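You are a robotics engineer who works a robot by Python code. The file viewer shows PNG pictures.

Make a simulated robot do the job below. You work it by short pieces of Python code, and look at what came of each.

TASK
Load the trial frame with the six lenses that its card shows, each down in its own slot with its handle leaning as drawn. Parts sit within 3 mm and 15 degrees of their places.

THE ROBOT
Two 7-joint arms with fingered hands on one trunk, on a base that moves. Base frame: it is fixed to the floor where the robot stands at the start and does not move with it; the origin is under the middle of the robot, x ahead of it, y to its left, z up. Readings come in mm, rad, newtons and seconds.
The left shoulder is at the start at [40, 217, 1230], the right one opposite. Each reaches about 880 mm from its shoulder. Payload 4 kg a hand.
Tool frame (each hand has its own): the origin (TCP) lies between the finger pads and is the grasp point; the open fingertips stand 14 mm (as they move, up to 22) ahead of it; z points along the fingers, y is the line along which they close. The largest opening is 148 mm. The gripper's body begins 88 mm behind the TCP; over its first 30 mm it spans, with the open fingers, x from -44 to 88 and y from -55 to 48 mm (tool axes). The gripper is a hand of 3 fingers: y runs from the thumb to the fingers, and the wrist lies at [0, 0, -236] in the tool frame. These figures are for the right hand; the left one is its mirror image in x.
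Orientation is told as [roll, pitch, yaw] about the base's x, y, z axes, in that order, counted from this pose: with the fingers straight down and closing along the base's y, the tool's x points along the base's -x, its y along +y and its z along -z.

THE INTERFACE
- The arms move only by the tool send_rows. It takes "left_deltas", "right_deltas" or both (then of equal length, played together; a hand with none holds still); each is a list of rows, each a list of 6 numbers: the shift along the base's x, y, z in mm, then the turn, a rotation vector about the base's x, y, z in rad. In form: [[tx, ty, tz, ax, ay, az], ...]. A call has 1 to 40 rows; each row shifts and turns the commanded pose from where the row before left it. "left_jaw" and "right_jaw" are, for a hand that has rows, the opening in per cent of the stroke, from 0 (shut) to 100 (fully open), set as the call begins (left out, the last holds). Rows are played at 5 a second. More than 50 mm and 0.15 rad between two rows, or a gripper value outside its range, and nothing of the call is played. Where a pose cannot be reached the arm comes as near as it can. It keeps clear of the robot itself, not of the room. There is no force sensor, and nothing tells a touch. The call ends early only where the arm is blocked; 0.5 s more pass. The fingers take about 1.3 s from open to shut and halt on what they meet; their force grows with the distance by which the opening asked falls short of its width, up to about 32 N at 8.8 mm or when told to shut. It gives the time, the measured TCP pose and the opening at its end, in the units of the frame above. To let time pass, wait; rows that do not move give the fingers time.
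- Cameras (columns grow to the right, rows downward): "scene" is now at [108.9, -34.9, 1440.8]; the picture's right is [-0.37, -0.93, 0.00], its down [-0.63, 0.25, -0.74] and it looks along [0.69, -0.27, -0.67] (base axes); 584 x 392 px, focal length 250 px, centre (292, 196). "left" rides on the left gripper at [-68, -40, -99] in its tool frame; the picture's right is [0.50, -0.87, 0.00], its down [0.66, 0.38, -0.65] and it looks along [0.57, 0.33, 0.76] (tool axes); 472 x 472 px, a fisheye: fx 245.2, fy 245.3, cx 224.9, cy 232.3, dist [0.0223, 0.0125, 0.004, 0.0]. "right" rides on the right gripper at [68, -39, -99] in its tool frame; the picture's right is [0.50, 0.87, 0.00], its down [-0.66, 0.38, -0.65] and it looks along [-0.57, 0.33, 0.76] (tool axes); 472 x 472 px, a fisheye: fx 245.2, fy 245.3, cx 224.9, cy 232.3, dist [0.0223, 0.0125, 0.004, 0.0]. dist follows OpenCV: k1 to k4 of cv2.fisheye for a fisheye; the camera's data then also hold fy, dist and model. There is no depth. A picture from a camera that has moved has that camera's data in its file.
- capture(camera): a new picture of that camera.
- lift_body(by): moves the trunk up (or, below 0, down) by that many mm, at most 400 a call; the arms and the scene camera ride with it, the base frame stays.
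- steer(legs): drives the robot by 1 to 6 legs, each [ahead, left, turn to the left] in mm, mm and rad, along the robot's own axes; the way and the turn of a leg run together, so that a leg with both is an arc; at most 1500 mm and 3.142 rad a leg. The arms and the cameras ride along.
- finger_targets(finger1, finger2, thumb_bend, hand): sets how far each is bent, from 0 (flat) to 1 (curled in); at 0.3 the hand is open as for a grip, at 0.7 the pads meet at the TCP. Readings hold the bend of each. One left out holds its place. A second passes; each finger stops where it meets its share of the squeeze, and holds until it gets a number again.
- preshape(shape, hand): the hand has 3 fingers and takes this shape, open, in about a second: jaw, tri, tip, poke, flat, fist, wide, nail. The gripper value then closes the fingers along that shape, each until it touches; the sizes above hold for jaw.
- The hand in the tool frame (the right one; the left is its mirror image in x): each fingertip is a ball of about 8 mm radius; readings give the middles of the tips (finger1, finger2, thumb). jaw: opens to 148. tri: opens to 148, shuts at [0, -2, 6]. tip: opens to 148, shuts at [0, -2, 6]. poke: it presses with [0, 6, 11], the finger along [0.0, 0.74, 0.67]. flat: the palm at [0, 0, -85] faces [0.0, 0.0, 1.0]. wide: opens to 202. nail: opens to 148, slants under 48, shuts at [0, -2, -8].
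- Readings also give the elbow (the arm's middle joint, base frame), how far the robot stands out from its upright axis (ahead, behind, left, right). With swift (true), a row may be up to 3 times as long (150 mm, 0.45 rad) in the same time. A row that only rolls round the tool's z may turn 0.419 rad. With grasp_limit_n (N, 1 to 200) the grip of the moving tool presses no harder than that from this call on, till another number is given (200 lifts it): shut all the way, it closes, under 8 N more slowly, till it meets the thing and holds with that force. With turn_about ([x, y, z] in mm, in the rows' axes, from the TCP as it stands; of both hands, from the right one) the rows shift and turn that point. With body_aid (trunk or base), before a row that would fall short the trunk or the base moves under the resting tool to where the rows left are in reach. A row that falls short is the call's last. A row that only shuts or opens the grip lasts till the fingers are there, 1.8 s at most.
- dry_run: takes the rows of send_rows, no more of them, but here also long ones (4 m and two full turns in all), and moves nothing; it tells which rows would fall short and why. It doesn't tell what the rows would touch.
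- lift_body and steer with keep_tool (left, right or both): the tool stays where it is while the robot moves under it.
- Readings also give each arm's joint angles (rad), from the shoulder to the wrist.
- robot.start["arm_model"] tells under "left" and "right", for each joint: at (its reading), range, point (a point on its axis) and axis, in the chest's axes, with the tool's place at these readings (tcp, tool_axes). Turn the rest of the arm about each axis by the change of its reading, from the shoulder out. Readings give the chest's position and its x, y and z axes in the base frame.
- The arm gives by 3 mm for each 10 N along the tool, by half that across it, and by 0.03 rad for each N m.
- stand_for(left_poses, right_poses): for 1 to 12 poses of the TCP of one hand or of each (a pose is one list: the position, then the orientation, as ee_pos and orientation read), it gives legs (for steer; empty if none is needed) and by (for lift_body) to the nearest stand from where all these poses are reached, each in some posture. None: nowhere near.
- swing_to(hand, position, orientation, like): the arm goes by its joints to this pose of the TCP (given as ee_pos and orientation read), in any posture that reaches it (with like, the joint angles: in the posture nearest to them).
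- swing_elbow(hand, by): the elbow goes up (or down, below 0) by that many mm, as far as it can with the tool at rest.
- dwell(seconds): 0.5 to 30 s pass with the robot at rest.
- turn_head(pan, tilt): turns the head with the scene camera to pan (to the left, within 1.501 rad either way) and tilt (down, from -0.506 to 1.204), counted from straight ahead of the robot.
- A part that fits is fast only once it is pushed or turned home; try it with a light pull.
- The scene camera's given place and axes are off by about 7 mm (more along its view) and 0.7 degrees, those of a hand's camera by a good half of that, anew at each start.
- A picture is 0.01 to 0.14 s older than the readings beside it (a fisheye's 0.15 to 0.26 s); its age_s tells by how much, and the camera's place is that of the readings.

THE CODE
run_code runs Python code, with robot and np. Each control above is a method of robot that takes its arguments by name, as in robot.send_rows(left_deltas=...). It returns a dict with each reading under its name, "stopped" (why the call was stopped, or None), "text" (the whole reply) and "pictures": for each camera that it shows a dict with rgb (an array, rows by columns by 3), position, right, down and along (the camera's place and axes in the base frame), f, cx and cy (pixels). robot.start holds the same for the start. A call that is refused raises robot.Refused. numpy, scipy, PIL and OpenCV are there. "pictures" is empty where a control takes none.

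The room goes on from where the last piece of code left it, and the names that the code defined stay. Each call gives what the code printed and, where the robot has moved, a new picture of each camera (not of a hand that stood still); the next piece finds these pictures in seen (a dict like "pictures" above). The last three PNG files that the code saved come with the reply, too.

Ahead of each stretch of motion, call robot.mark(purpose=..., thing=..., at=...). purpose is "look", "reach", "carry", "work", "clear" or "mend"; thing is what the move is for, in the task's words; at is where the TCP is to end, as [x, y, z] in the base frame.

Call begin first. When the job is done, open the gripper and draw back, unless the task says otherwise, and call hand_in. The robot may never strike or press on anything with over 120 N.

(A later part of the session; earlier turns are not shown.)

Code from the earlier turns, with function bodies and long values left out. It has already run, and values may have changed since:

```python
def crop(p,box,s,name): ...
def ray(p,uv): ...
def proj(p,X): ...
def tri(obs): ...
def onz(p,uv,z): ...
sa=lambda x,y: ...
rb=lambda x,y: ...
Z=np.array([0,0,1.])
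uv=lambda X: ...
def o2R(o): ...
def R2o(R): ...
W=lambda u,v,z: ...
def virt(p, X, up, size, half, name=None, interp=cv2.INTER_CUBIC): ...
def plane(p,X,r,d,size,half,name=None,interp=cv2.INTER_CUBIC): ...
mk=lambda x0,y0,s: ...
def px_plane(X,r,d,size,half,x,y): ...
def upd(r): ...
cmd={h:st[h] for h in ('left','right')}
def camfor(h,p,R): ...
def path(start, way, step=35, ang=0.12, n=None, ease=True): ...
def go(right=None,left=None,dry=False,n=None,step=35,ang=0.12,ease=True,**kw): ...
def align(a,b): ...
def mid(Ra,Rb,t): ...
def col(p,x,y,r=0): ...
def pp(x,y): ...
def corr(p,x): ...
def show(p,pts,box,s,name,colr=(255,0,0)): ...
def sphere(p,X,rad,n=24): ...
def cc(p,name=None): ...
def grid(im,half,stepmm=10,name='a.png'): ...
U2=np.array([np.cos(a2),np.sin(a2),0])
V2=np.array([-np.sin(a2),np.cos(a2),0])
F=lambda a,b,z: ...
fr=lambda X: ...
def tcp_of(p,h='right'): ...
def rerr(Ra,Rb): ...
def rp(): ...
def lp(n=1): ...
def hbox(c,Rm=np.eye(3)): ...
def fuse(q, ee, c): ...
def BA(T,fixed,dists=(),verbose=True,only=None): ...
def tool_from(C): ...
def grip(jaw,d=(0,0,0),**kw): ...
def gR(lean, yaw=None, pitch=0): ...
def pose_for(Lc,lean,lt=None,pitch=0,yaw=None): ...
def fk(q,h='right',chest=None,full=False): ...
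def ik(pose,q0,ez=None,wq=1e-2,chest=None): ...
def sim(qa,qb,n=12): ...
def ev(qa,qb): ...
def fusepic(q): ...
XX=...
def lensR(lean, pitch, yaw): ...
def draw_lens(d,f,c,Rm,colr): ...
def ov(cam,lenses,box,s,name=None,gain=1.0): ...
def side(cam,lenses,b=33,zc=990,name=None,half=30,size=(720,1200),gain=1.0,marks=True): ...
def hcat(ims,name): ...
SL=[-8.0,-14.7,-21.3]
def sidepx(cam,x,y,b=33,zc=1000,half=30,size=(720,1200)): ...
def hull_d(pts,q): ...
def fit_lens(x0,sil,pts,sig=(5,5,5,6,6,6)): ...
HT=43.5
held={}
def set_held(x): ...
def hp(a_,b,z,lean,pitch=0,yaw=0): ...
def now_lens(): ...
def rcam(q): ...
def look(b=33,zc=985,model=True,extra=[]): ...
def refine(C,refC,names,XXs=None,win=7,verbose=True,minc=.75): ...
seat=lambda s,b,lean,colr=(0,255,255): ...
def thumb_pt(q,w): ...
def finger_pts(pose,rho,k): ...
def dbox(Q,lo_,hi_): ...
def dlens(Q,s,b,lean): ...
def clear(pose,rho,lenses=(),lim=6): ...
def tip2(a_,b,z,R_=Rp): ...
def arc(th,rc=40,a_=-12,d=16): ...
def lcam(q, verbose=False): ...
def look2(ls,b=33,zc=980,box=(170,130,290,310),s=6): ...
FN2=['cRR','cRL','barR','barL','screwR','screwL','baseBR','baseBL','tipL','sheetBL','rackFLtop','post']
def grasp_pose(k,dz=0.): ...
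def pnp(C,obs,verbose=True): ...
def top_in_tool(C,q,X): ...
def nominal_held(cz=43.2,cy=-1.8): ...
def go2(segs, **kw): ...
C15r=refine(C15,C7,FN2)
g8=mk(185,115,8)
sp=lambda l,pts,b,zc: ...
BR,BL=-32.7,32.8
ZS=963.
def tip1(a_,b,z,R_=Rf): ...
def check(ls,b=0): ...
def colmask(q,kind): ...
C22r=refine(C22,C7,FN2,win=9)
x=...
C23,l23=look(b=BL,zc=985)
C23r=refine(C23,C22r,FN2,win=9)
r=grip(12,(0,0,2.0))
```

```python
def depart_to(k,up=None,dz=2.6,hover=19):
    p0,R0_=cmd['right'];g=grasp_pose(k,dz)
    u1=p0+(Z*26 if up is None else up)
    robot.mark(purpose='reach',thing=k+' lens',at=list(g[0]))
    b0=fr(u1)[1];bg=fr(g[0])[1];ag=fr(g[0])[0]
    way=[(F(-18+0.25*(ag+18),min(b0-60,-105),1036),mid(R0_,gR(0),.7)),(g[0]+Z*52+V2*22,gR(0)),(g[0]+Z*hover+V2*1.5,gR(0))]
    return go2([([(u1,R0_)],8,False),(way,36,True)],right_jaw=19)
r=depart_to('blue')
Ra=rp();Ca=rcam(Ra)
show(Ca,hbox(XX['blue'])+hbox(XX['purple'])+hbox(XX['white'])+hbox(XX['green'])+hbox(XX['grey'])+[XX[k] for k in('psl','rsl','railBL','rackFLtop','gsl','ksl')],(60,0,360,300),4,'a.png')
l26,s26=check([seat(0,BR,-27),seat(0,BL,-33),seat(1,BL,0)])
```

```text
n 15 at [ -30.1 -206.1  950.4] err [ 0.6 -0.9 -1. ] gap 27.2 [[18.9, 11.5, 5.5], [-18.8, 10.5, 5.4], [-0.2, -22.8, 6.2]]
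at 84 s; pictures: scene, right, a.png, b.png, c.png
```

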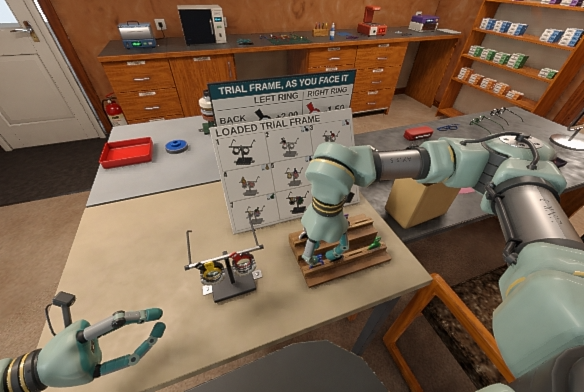

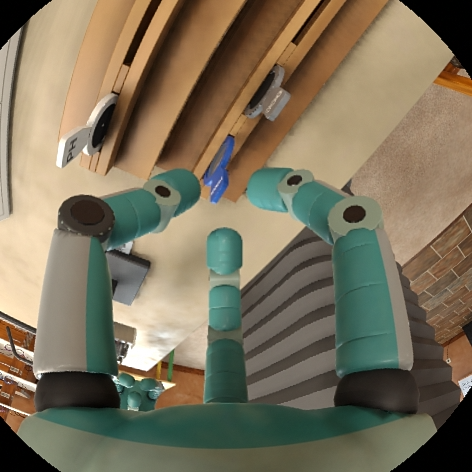

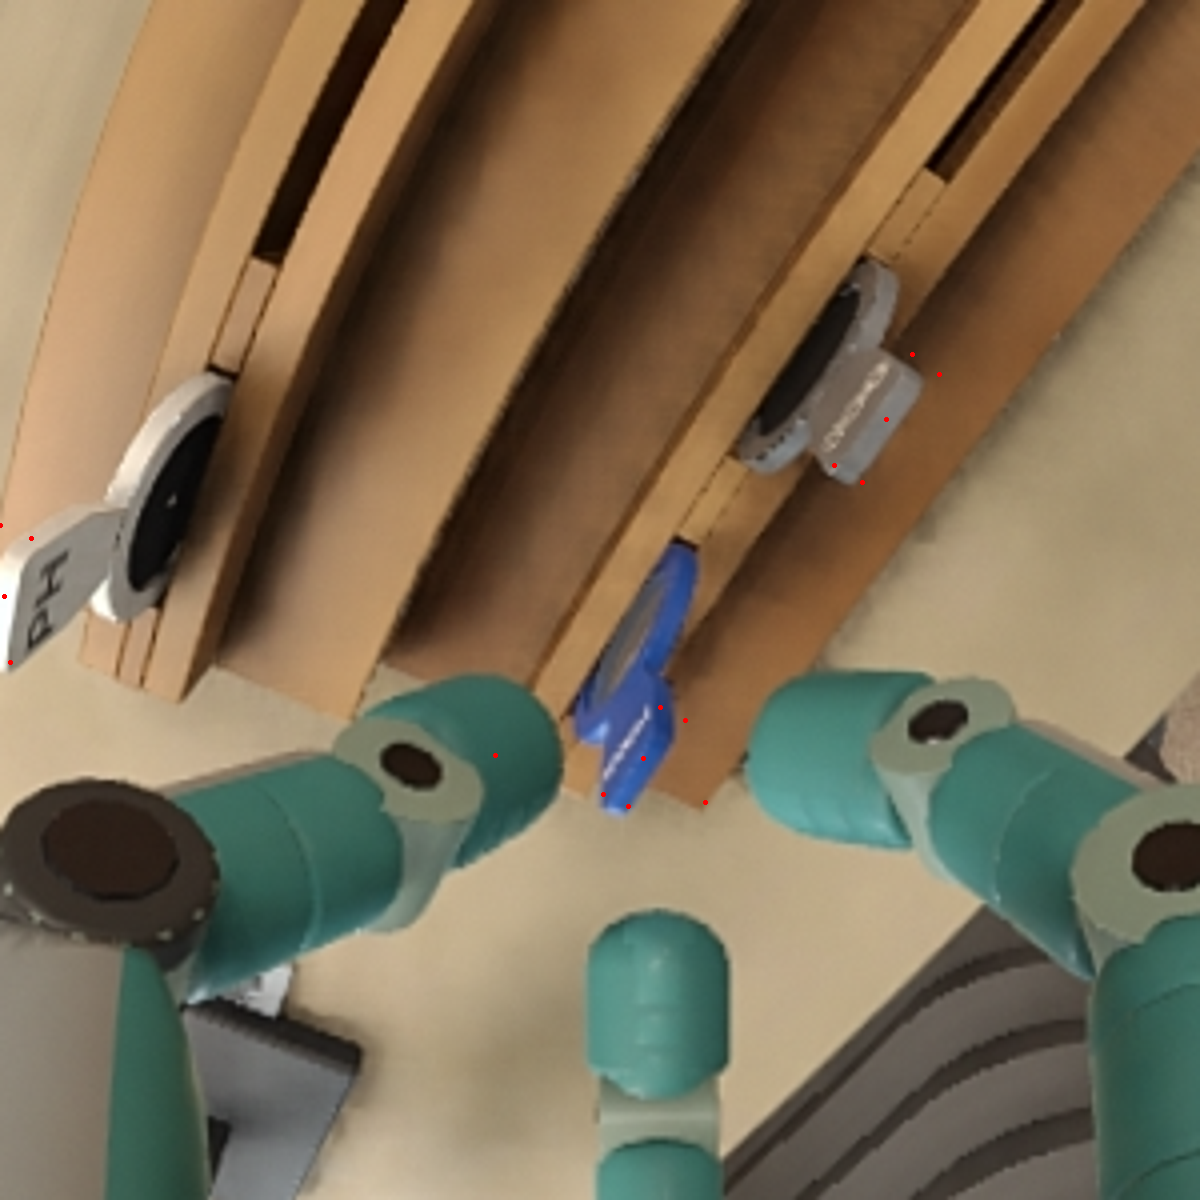

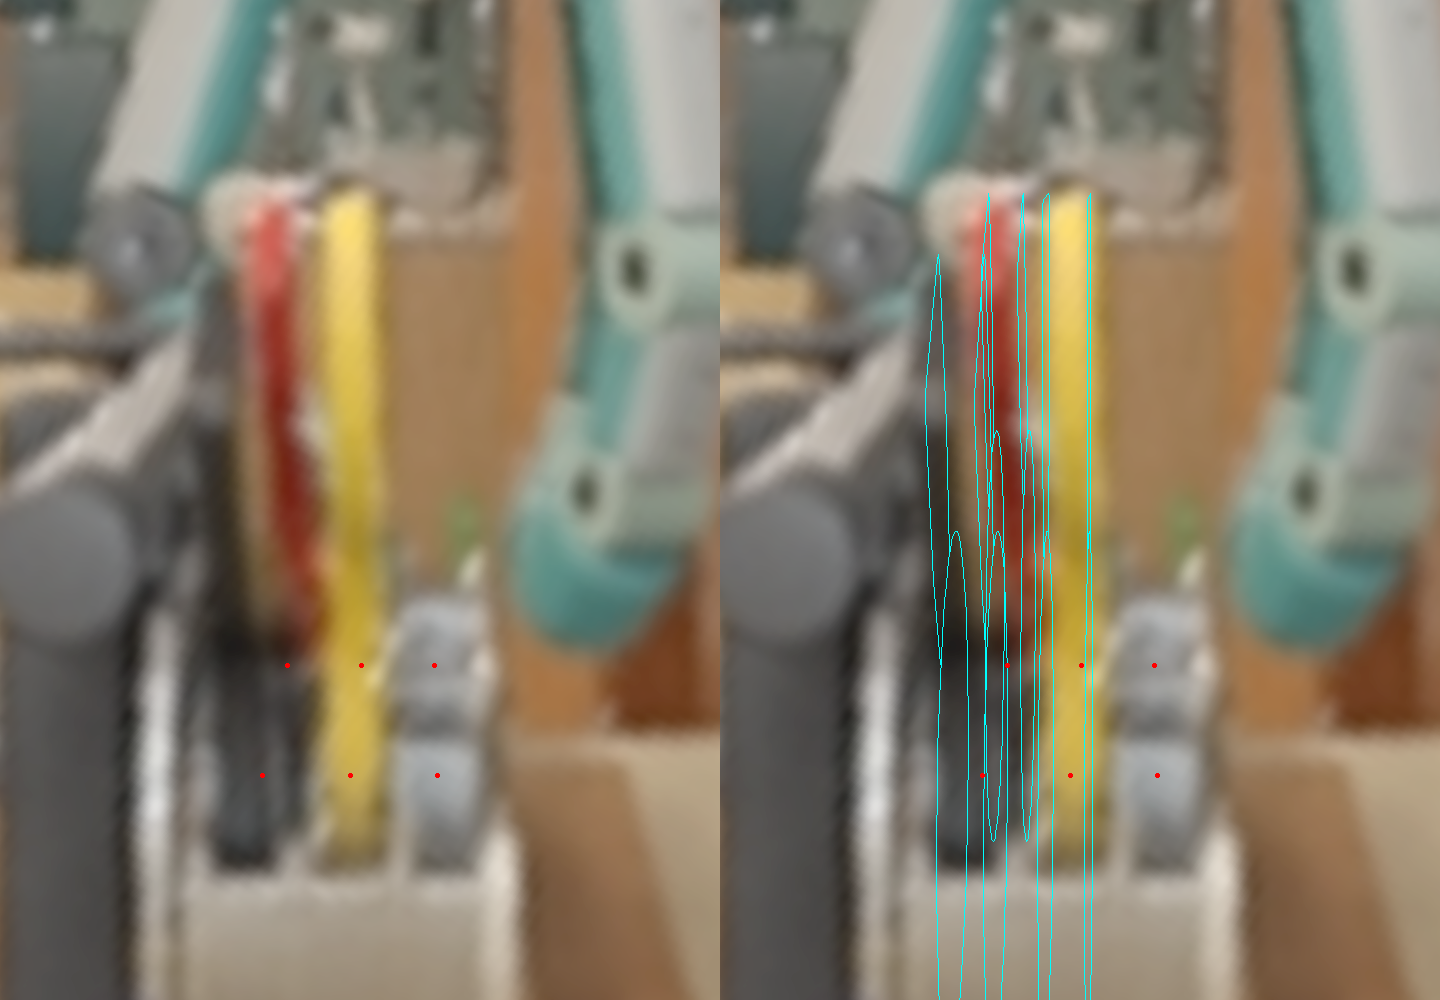

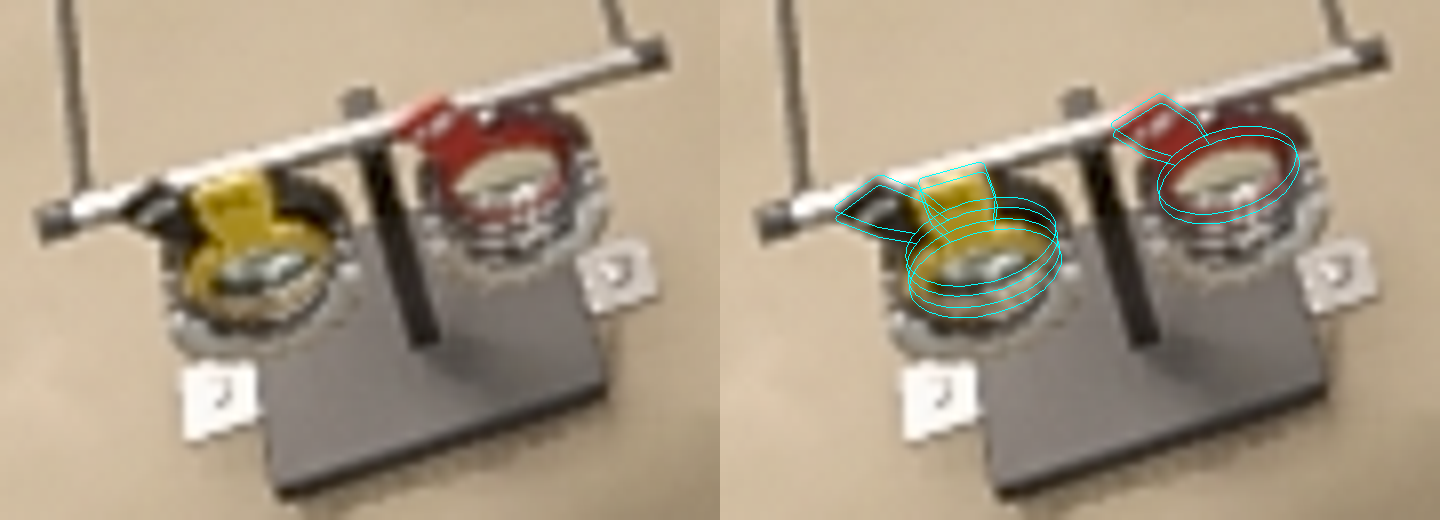

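```python
g4=mk(60,0,4)
XX['blue'][2]=930.6
Ca=pnp(Ca,{'blue':g4(638,768),'grey':g4(877,424),'white':g4(2,606),'rackFLtop':g4(703,810)})
Y=top_in_tool(Ca,g4(638,768),XX['blue']);XX['blue']=Y
for k,q,z in[('bsl',g4(685,541),884.),('osl',g4(880,261),884.),('kslL',g4(936,175),884.),('wsl',g4(222,370),908.5),('rslL',g4(265,262),908.5),('rail2FL',g4(181,703),906),('stepFL',g4(348,721),892)]: XX[k]=onz(Ca,q,z)
d=tool_from(Ca)[0]-cmd['right'][0];d[2]=0
g=grasp_pose('blue',1.6);tg=g[0]-0.6*d
r=go(right=[(tg,g[1])],step=7)
Rb=rp();Cb=refine(rcam(Rb),Ca,['blue','grey','white','bsl','osl','kslL','wsl','rslL','rail2FL','rackFLtop'],win=9)
p_,R_=tool_from(Cb);print('top in tool',(R_.T@(Y-p_)).round(1),'true-cmd',(fr(p_)-fr(cmd['right'][0])).round(1))
show(Cb,hbox(Y)+hbox(XX['grey'])+[XX['bsl']],(130,80,330,300),6,'a.png')
```

```text
true - cmd [ 0.1 -1.7 -0.3] {'blue': 0.1, 'grey': 0.8, 'white': 0.2, 'rackFLtop': 1.0}
top [ 596.8 -339.9  930.6] vs [ 596.9 -339.9  930.6] in tool [-0.2 -2.9 20.5]
right n 5 at [ 592.2 -338.8  933.1] err [-1.5  0.   0.9] rot err deg [-0.11  0.18 -0.06] gap 27.2
cam shift [-0.8 -1.2  1. ] [('grey', 0.9, np.float64(0.7)), ('white', 0.92, np.float64(0.3)), ('bsl', 0.94, np.float64(0.1)), ('osl', 0.98, np.float64(0.4)), ('kslL', 0.98, np.float64(0.1)), ('wsl', 0.98, np.float64(0.2)), ('rslL', 0.98, np.float64(0.2)), ('rackFLtop', 0.98, np.float64(0.2))]
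top in tool [-0.1 -4.3  3.4] true-cmd [-1.1 -1.1  1.9]
at 85 s; pictures: scene, right, a.png
```

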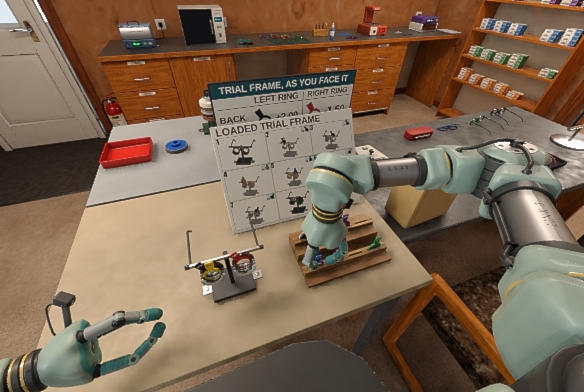

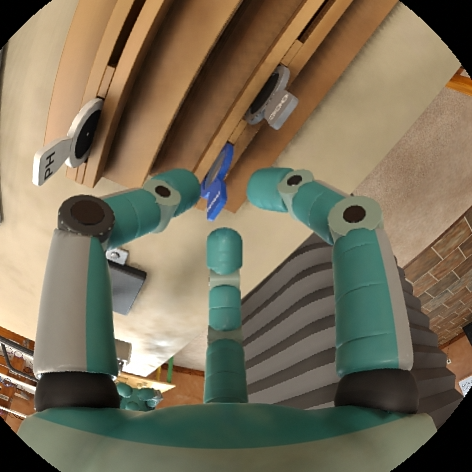

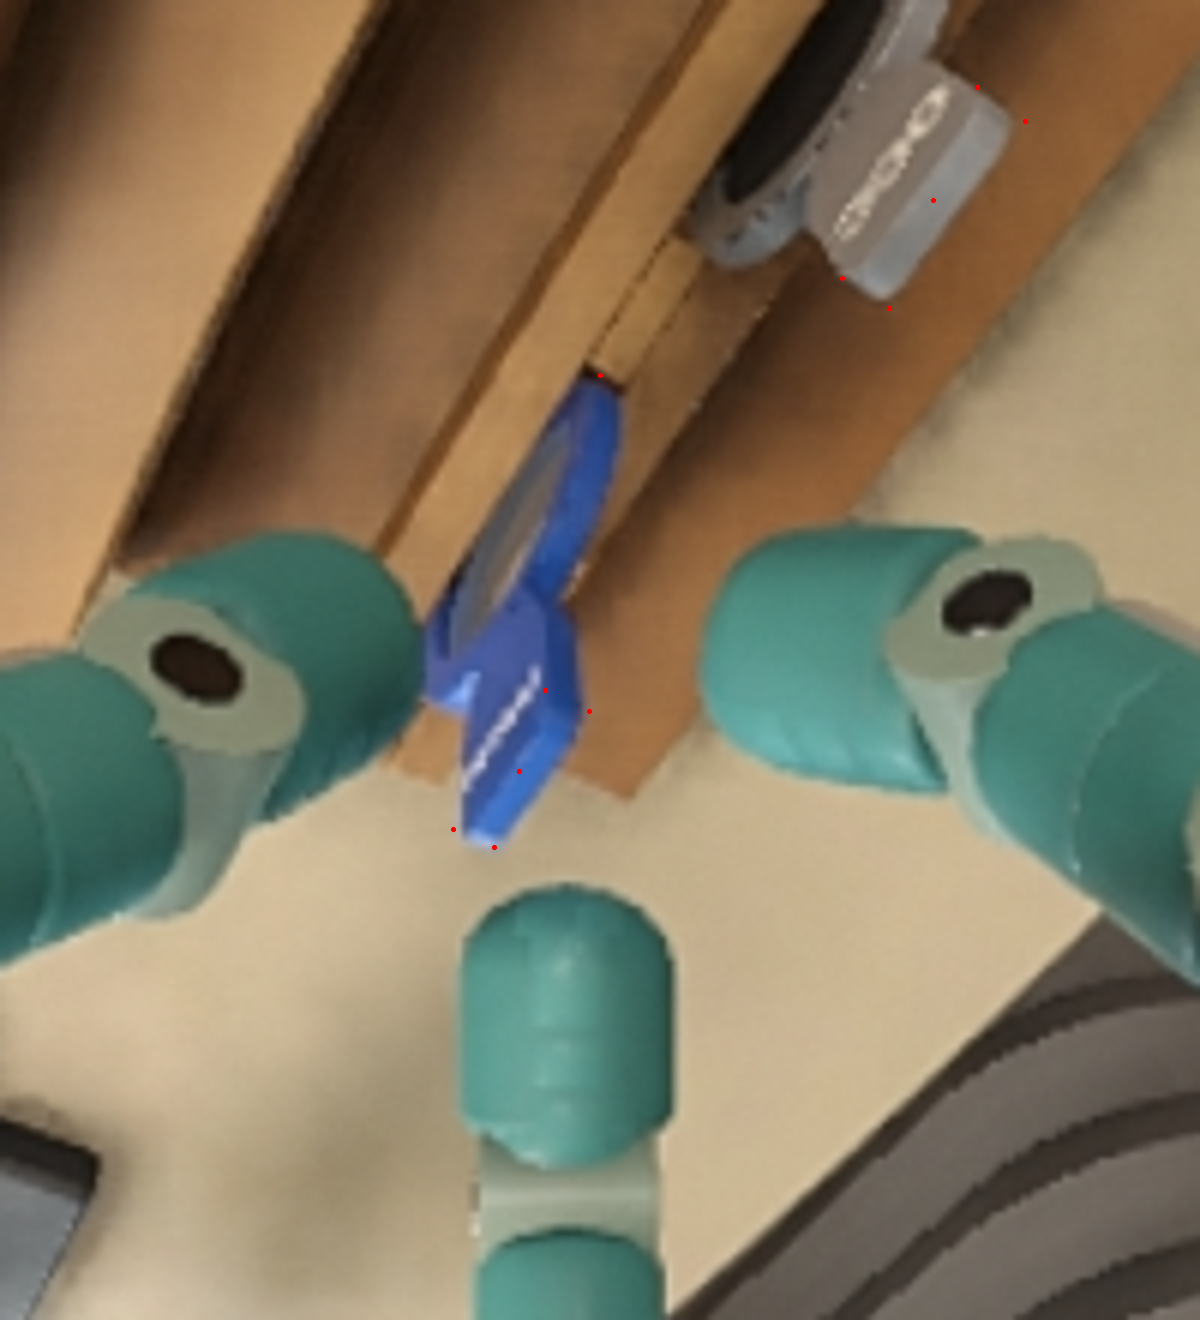

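```python
r=go(right=[(cmd['right'][0]+1.2*U2-0.6*Z,cmd['right'][1])],n=1,ease=False)
r=grip(0,grasp_limit_n=12)
Rc=rp();Cc=refine(rcam(Rc),Cb,['grey','white','bsl','osl','kslL','wsl','rslL','rail2FL'],win=9)
p_,R_=tool_from(Cc);print('top in tool',(R_.T@(XX['blue']-p_)).round(1));crop(Rc,(130,80,330,300),6,'a.png')
```

```text
right n 1 at [ 594.3 -339.3  931.2] err [-0.5 -0.5 -0.4] rot err deg [-0.11  0.18 -0.06] gap 27.2
gap 4.3 [[6.4, 5.6, 5.0], [-6.1, 4.5, 4.7], [0.3, -8.8, 5.7]] [0.71, 0.71, 0.69] [ 595.3 -339.7  931. ] None
cam shift [-0.5 -0.8 -0.1] [('grey', 0.88, np.float64(0.6)), ('white', 0.98, np.float64(0.0)), ('bsl', 0.96, np.float64(0.3)), ('osl', 0.97, np.float64(0.6)), ('kslL', 0.98, np.float64(0.1)), ('wsl', 0.99, np.float64(0.3)), ('rslL', 0.99, np.float64(0.1))]
top in tool [-0.  -2.3  1. ]
at 87 s; pictures: scene, right, a.png
```

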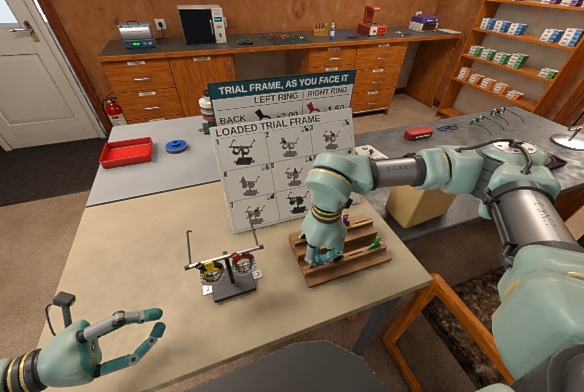

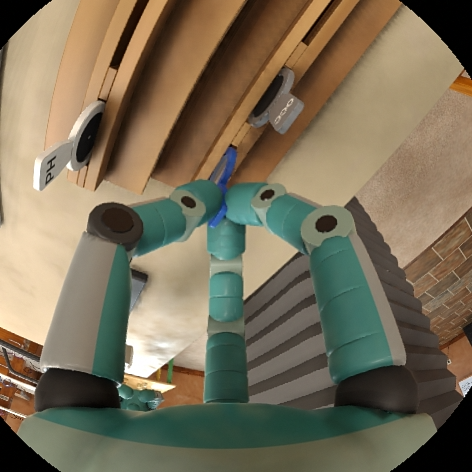

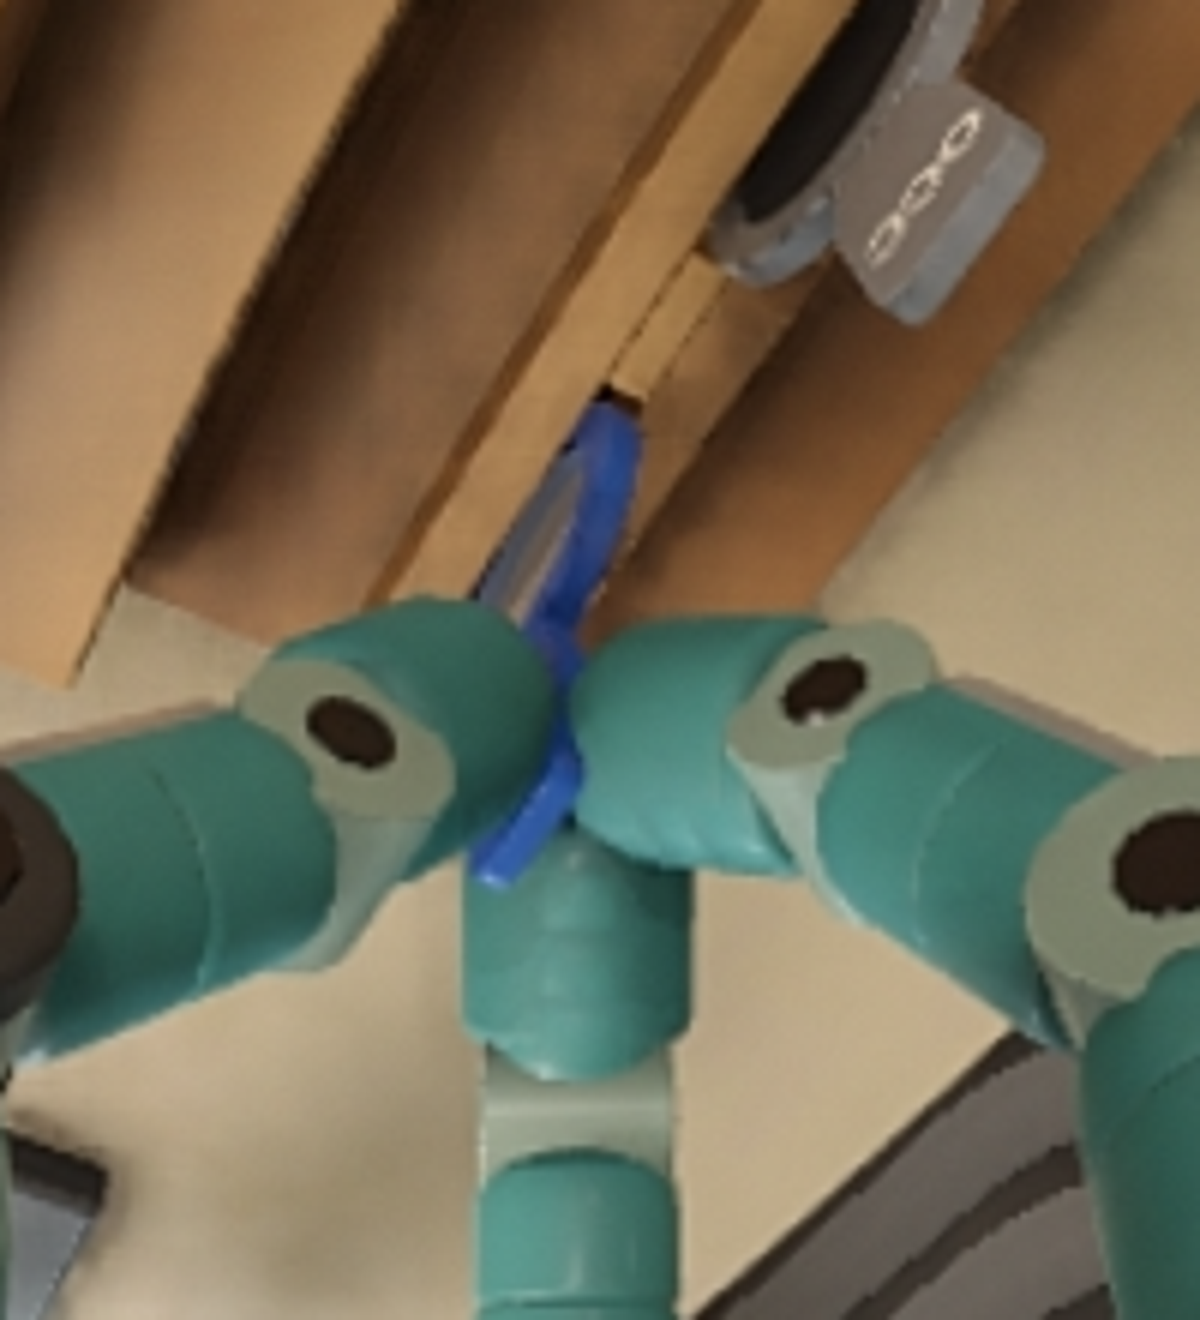

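```python
nominal_held(cz=41.5,cy=-1.0);held['R']=gR(0).T@lensR(0,2.5,-1.0)
robot.mark(purpose='carry',thing='blue lens',at=list(hp(SL[1],BR,ZS,2)[0]))
p0,R0_=cmd['right']
r=go2([([(p0+Z*32,R0_)],9,False),([hp(-30,-185,965,0),hp(-27,-115,996,0),hp(-24,-55,998,3),hp(-21,BR,991,4)],32,True)])
C27,l27=look(b=BR,zc=1000)
```

```text
n 14 at [ -24.7  -35.4 1033. ] err [-0.9  0.2  0.7] gap 3.5 [[6.4, 5.6, 5.0], [-5.9, 4.6, 4.6], [0.3, -8.8, 5.7]]
at 92 s; pictures: scene, right, a.png, b.png
```

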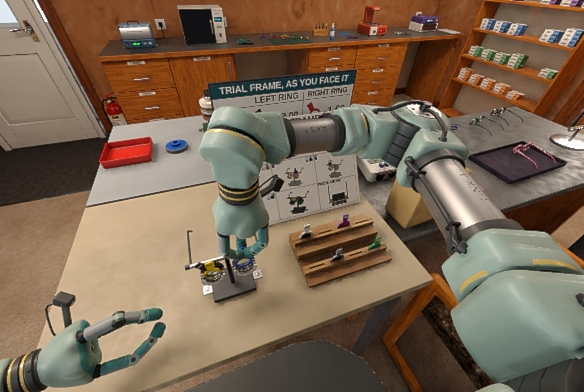

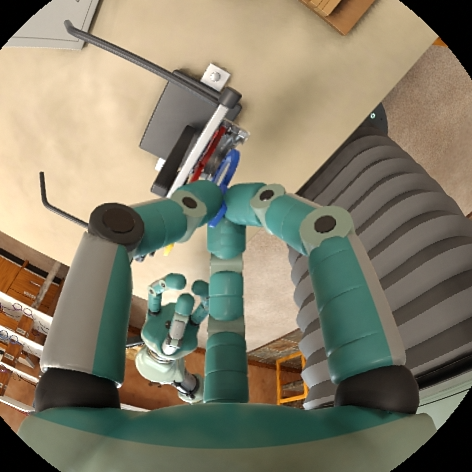

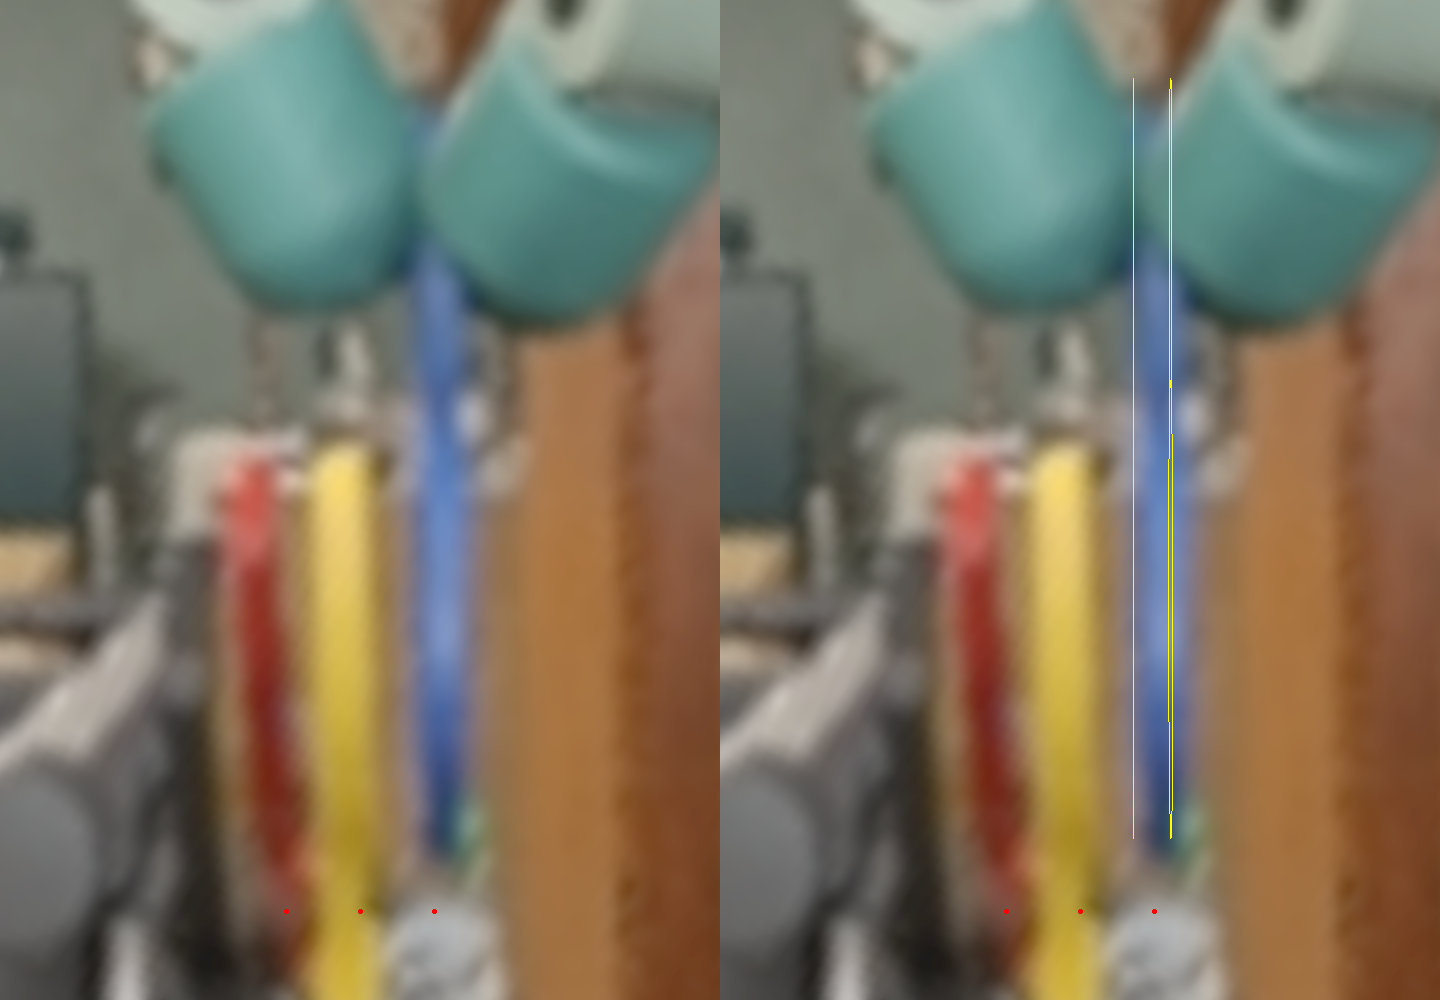

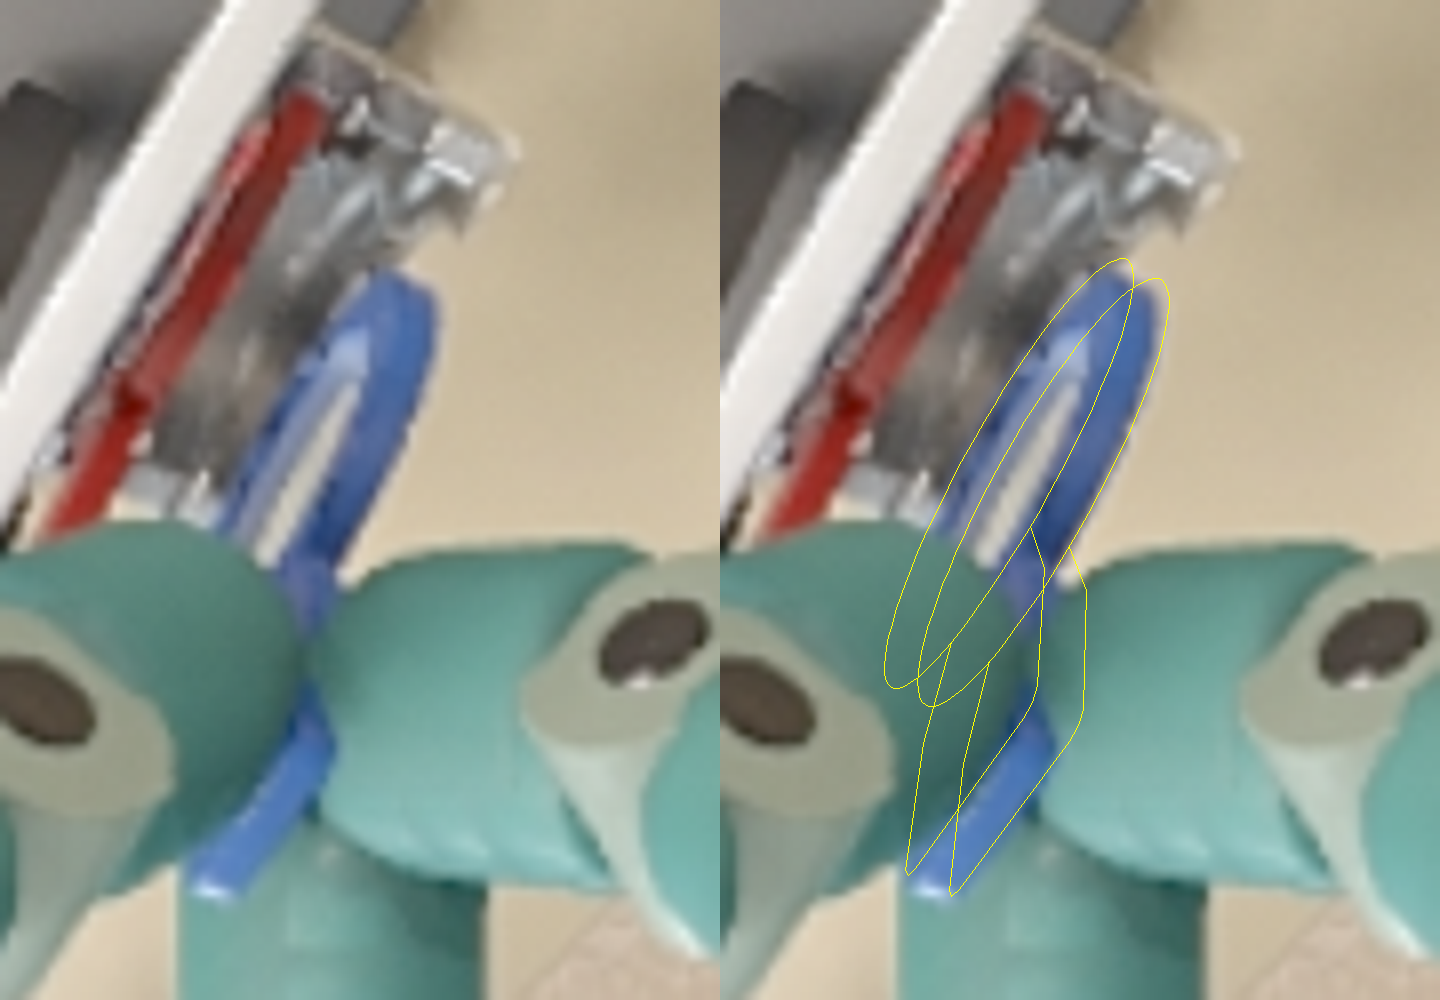

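```python
C27r=refine(C27,C15r,FN2,win=9);print('true-cmd',(fr(tool_from(C27r)[0])-fr(cmd['right'][0])).round(1))
x=fit_lens([-21.7,BR,989.6,4,1,0],[(C27r,[g8(*q) for q in[(439,315),(425,385),(392,470),(350,550),(420,277),(385,269),(335,325),(275,415),(222,515)]]),(l27,sp(l27,[(416,500),(416,620),(420,750),(467,500),(470,620),(466,750),(443,862)],BR,1000))],
 [(C27r,(0,7.4,HT-.4),g8(215,888)),(l27,(0,0,HT),sp(l27,[(424,102)],BR,1000)[0])])
if abs(x[0]+21.7)<1 and abs(x[1]-BR)<3 and abs(x[3]-4)<4 and abs(x[5])<4:
    set_held(x)
    r=go(right=[hp(-16.0,BR,985,2.5),hp(-14.7,BR,980,2),hp(-14.6,BR,975,1.5)],step=5.5,ang=.05)
    C28,l28=look(b=BR,zc=990)
    C28r=refine(C28,C27r,FN2,win=9);print('true-cmd',(fr(tool_from(C28r)[0])-fr(cmd['right'][0])).round(1))
```

```text
cam shift [ 0.   0.6 -3.2] [('screwR', 0.83, np.float64(0.1)), ('baseBR', 0.79, np.float64(1.7)), ('baseBL', 0.98, np.float64(0.1)), ('tipL', 0.93, np.float64(0.4)), ('sheetBL', 0.9, np.float64(1.6)), ('rackFLtop', 0.94, np.float64(0.2))]
true-cmd [-0.3  0.6 -3.2]
lens a,b,z,lean,pitch,yaw [-2.130e+01 -3.210e+01  9.891e+02  5.600e+00  3.000e-01  1.900e+00] sd [0.2 0.3 0.5 0.9 0.4 0.6] res [-0.9 -0.   0.4  0.   0.2  0.4 -0.   0.5  0.8 -0.9 -0.9 -1.2  0.9  0.9
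  0.3 -0.1  0.4  0.4 -0.9  1.1]
held [-0.5 -0.7 43.5]
right n 5 at [ 611.3 -165.8 1019.4] err [-0.5  0.8  1. ] rot err deg [ 0.26 -0.01  0.19] gap 3.5
cam shift [-0.6 -0.5 -1.2] [('cRR', 0.8, np.float64(0.2)), ('barR', 0.82, np.float64(0.5)), ('screwR', 0.97, np.float64(0.1)), ('screwL', 0.98, np.float64(1.3)), ('baseBR', 0.89, np.float64(7.5)), ('baseBL', 0.98, np.float64(0.1)), ('tipL', 0.99, np.float64(0.3)), ('sheetBL', 0.86, np.float64(0.3)), ('rackFLtop', 0.97, np.float64(0.2))]
true-cmd [-0.7 -0.1 -0.8]
at 93 s; pictures: scene, right, a.png, b.png
```

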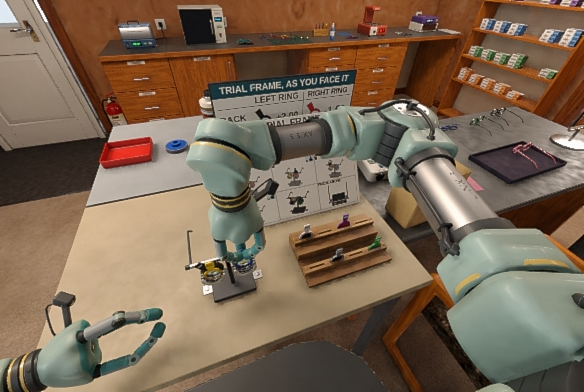

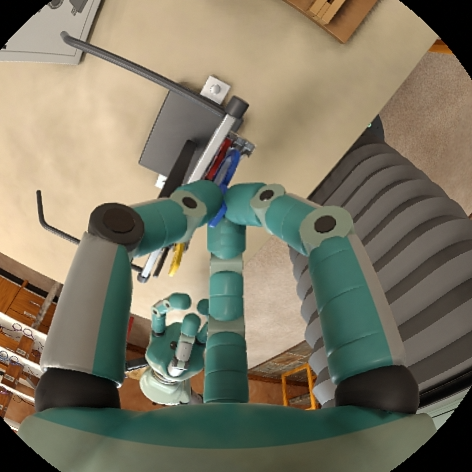

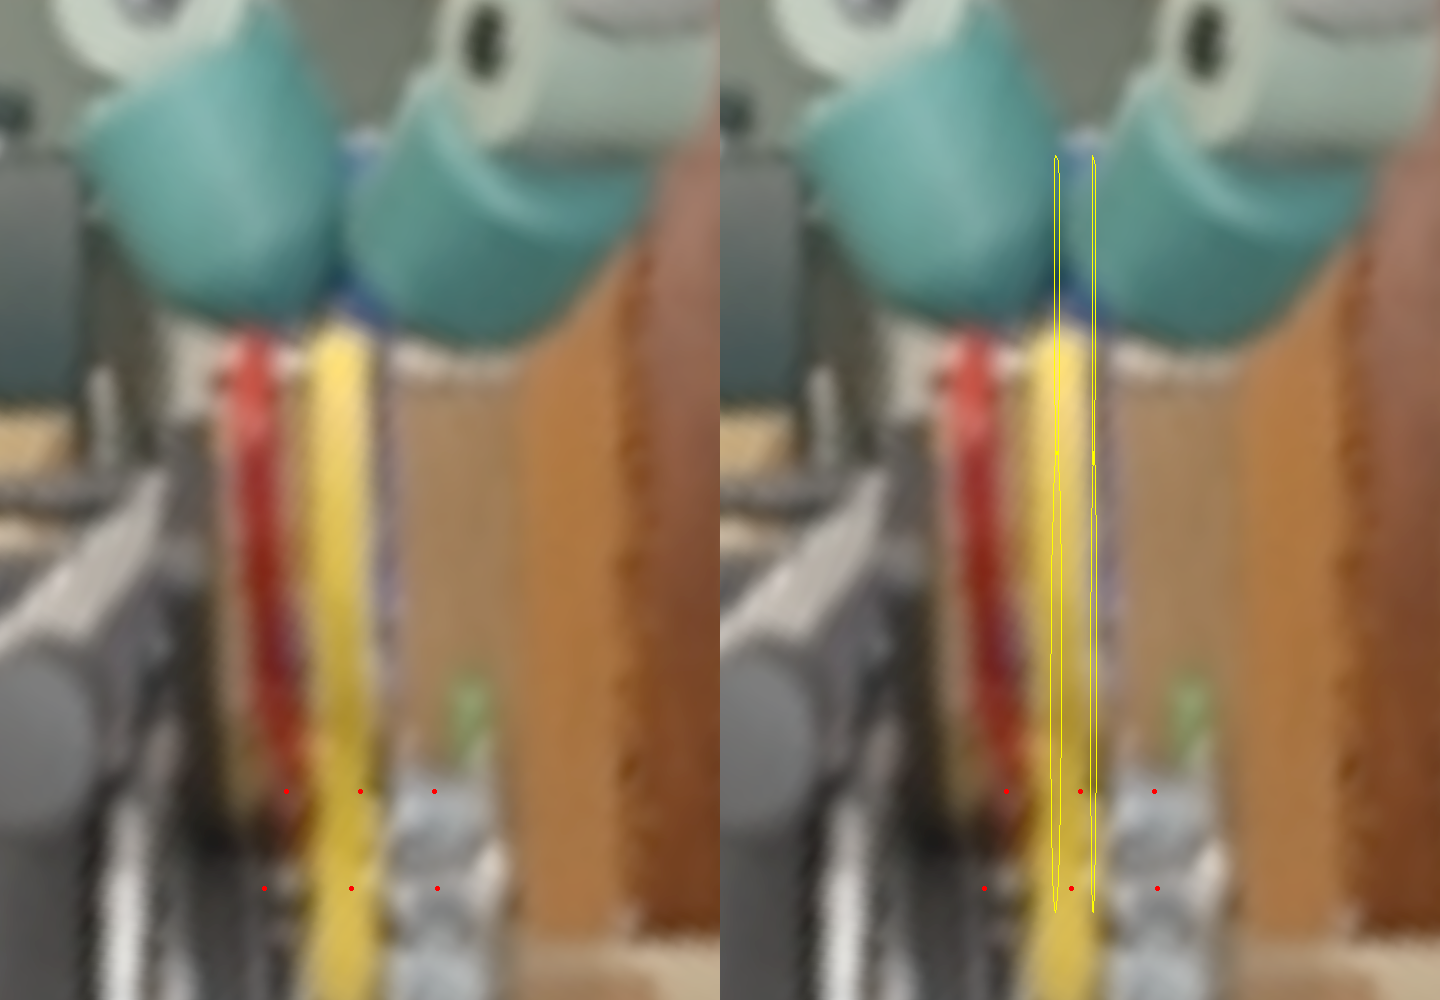

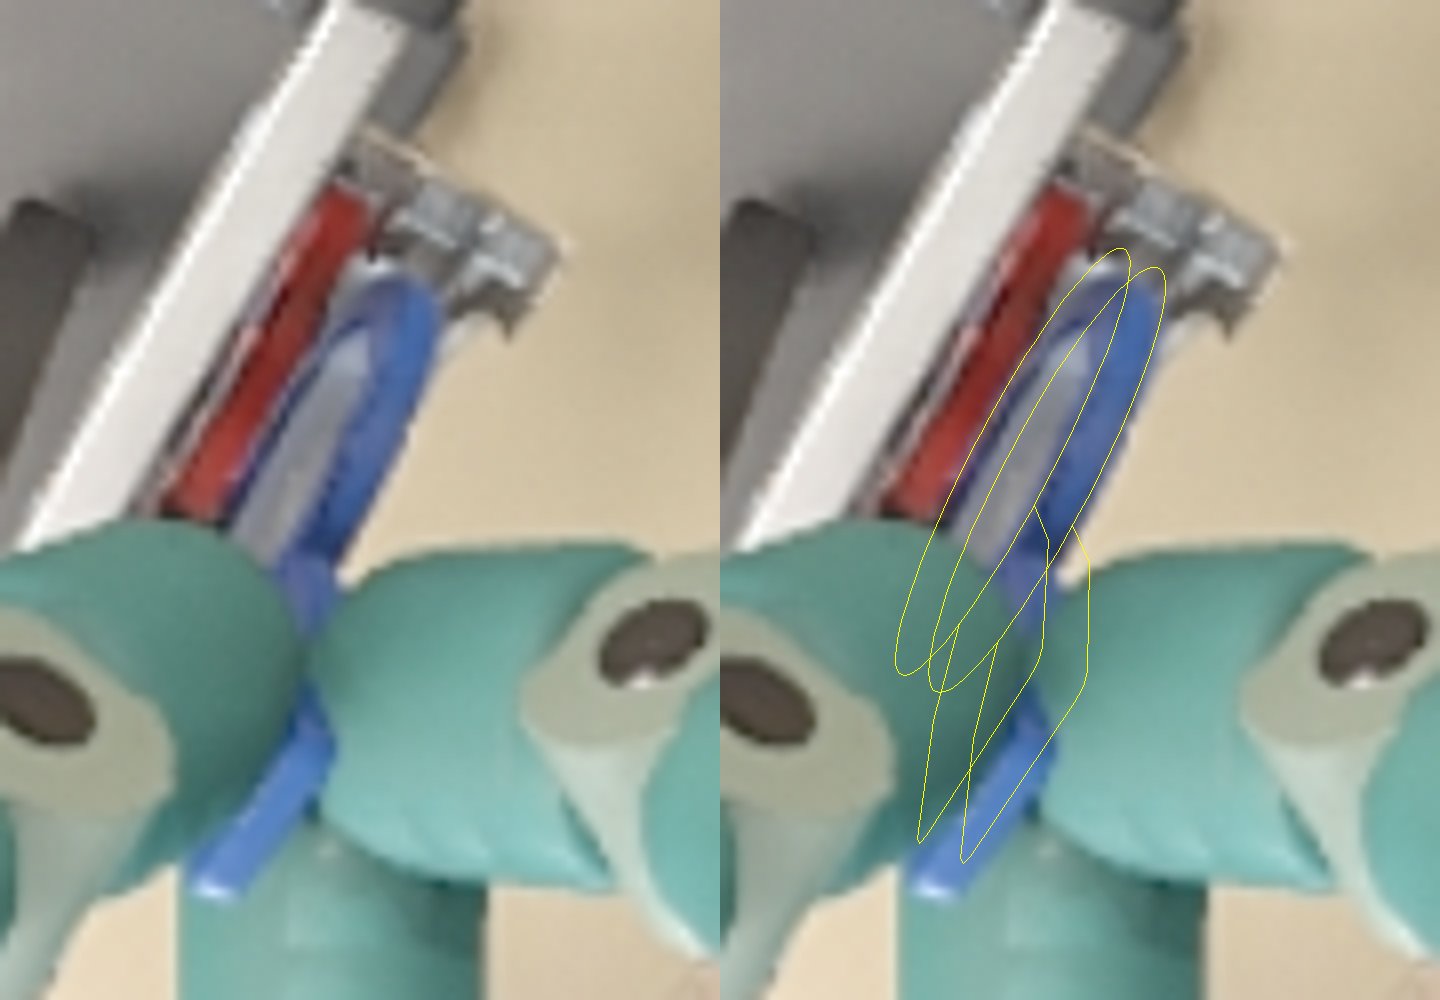

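```python
robot.mark(purpose='carry',thing='blue lens',at=[float(x) for x in hp(-14.1,BR,962.5,0.5)[0]])
r=go(right=[hp(-14.1,BR,969,1),hp(-14.1,BR,962.5,0.5)],step=3.5)
print(fr(cmd['right'][0]))
C,l=look(b=BR,zc=985)
```

```text
right n 6 at [ 612.  -166.9 1005.8] err [-0.3 -1.  -0.1] rot err deg [-0.12  0.02  0.19] gap 4.1
[ -17.   -32.3 1005.9]
at 94 s; pictures: scene, right, a.png, b.png
```

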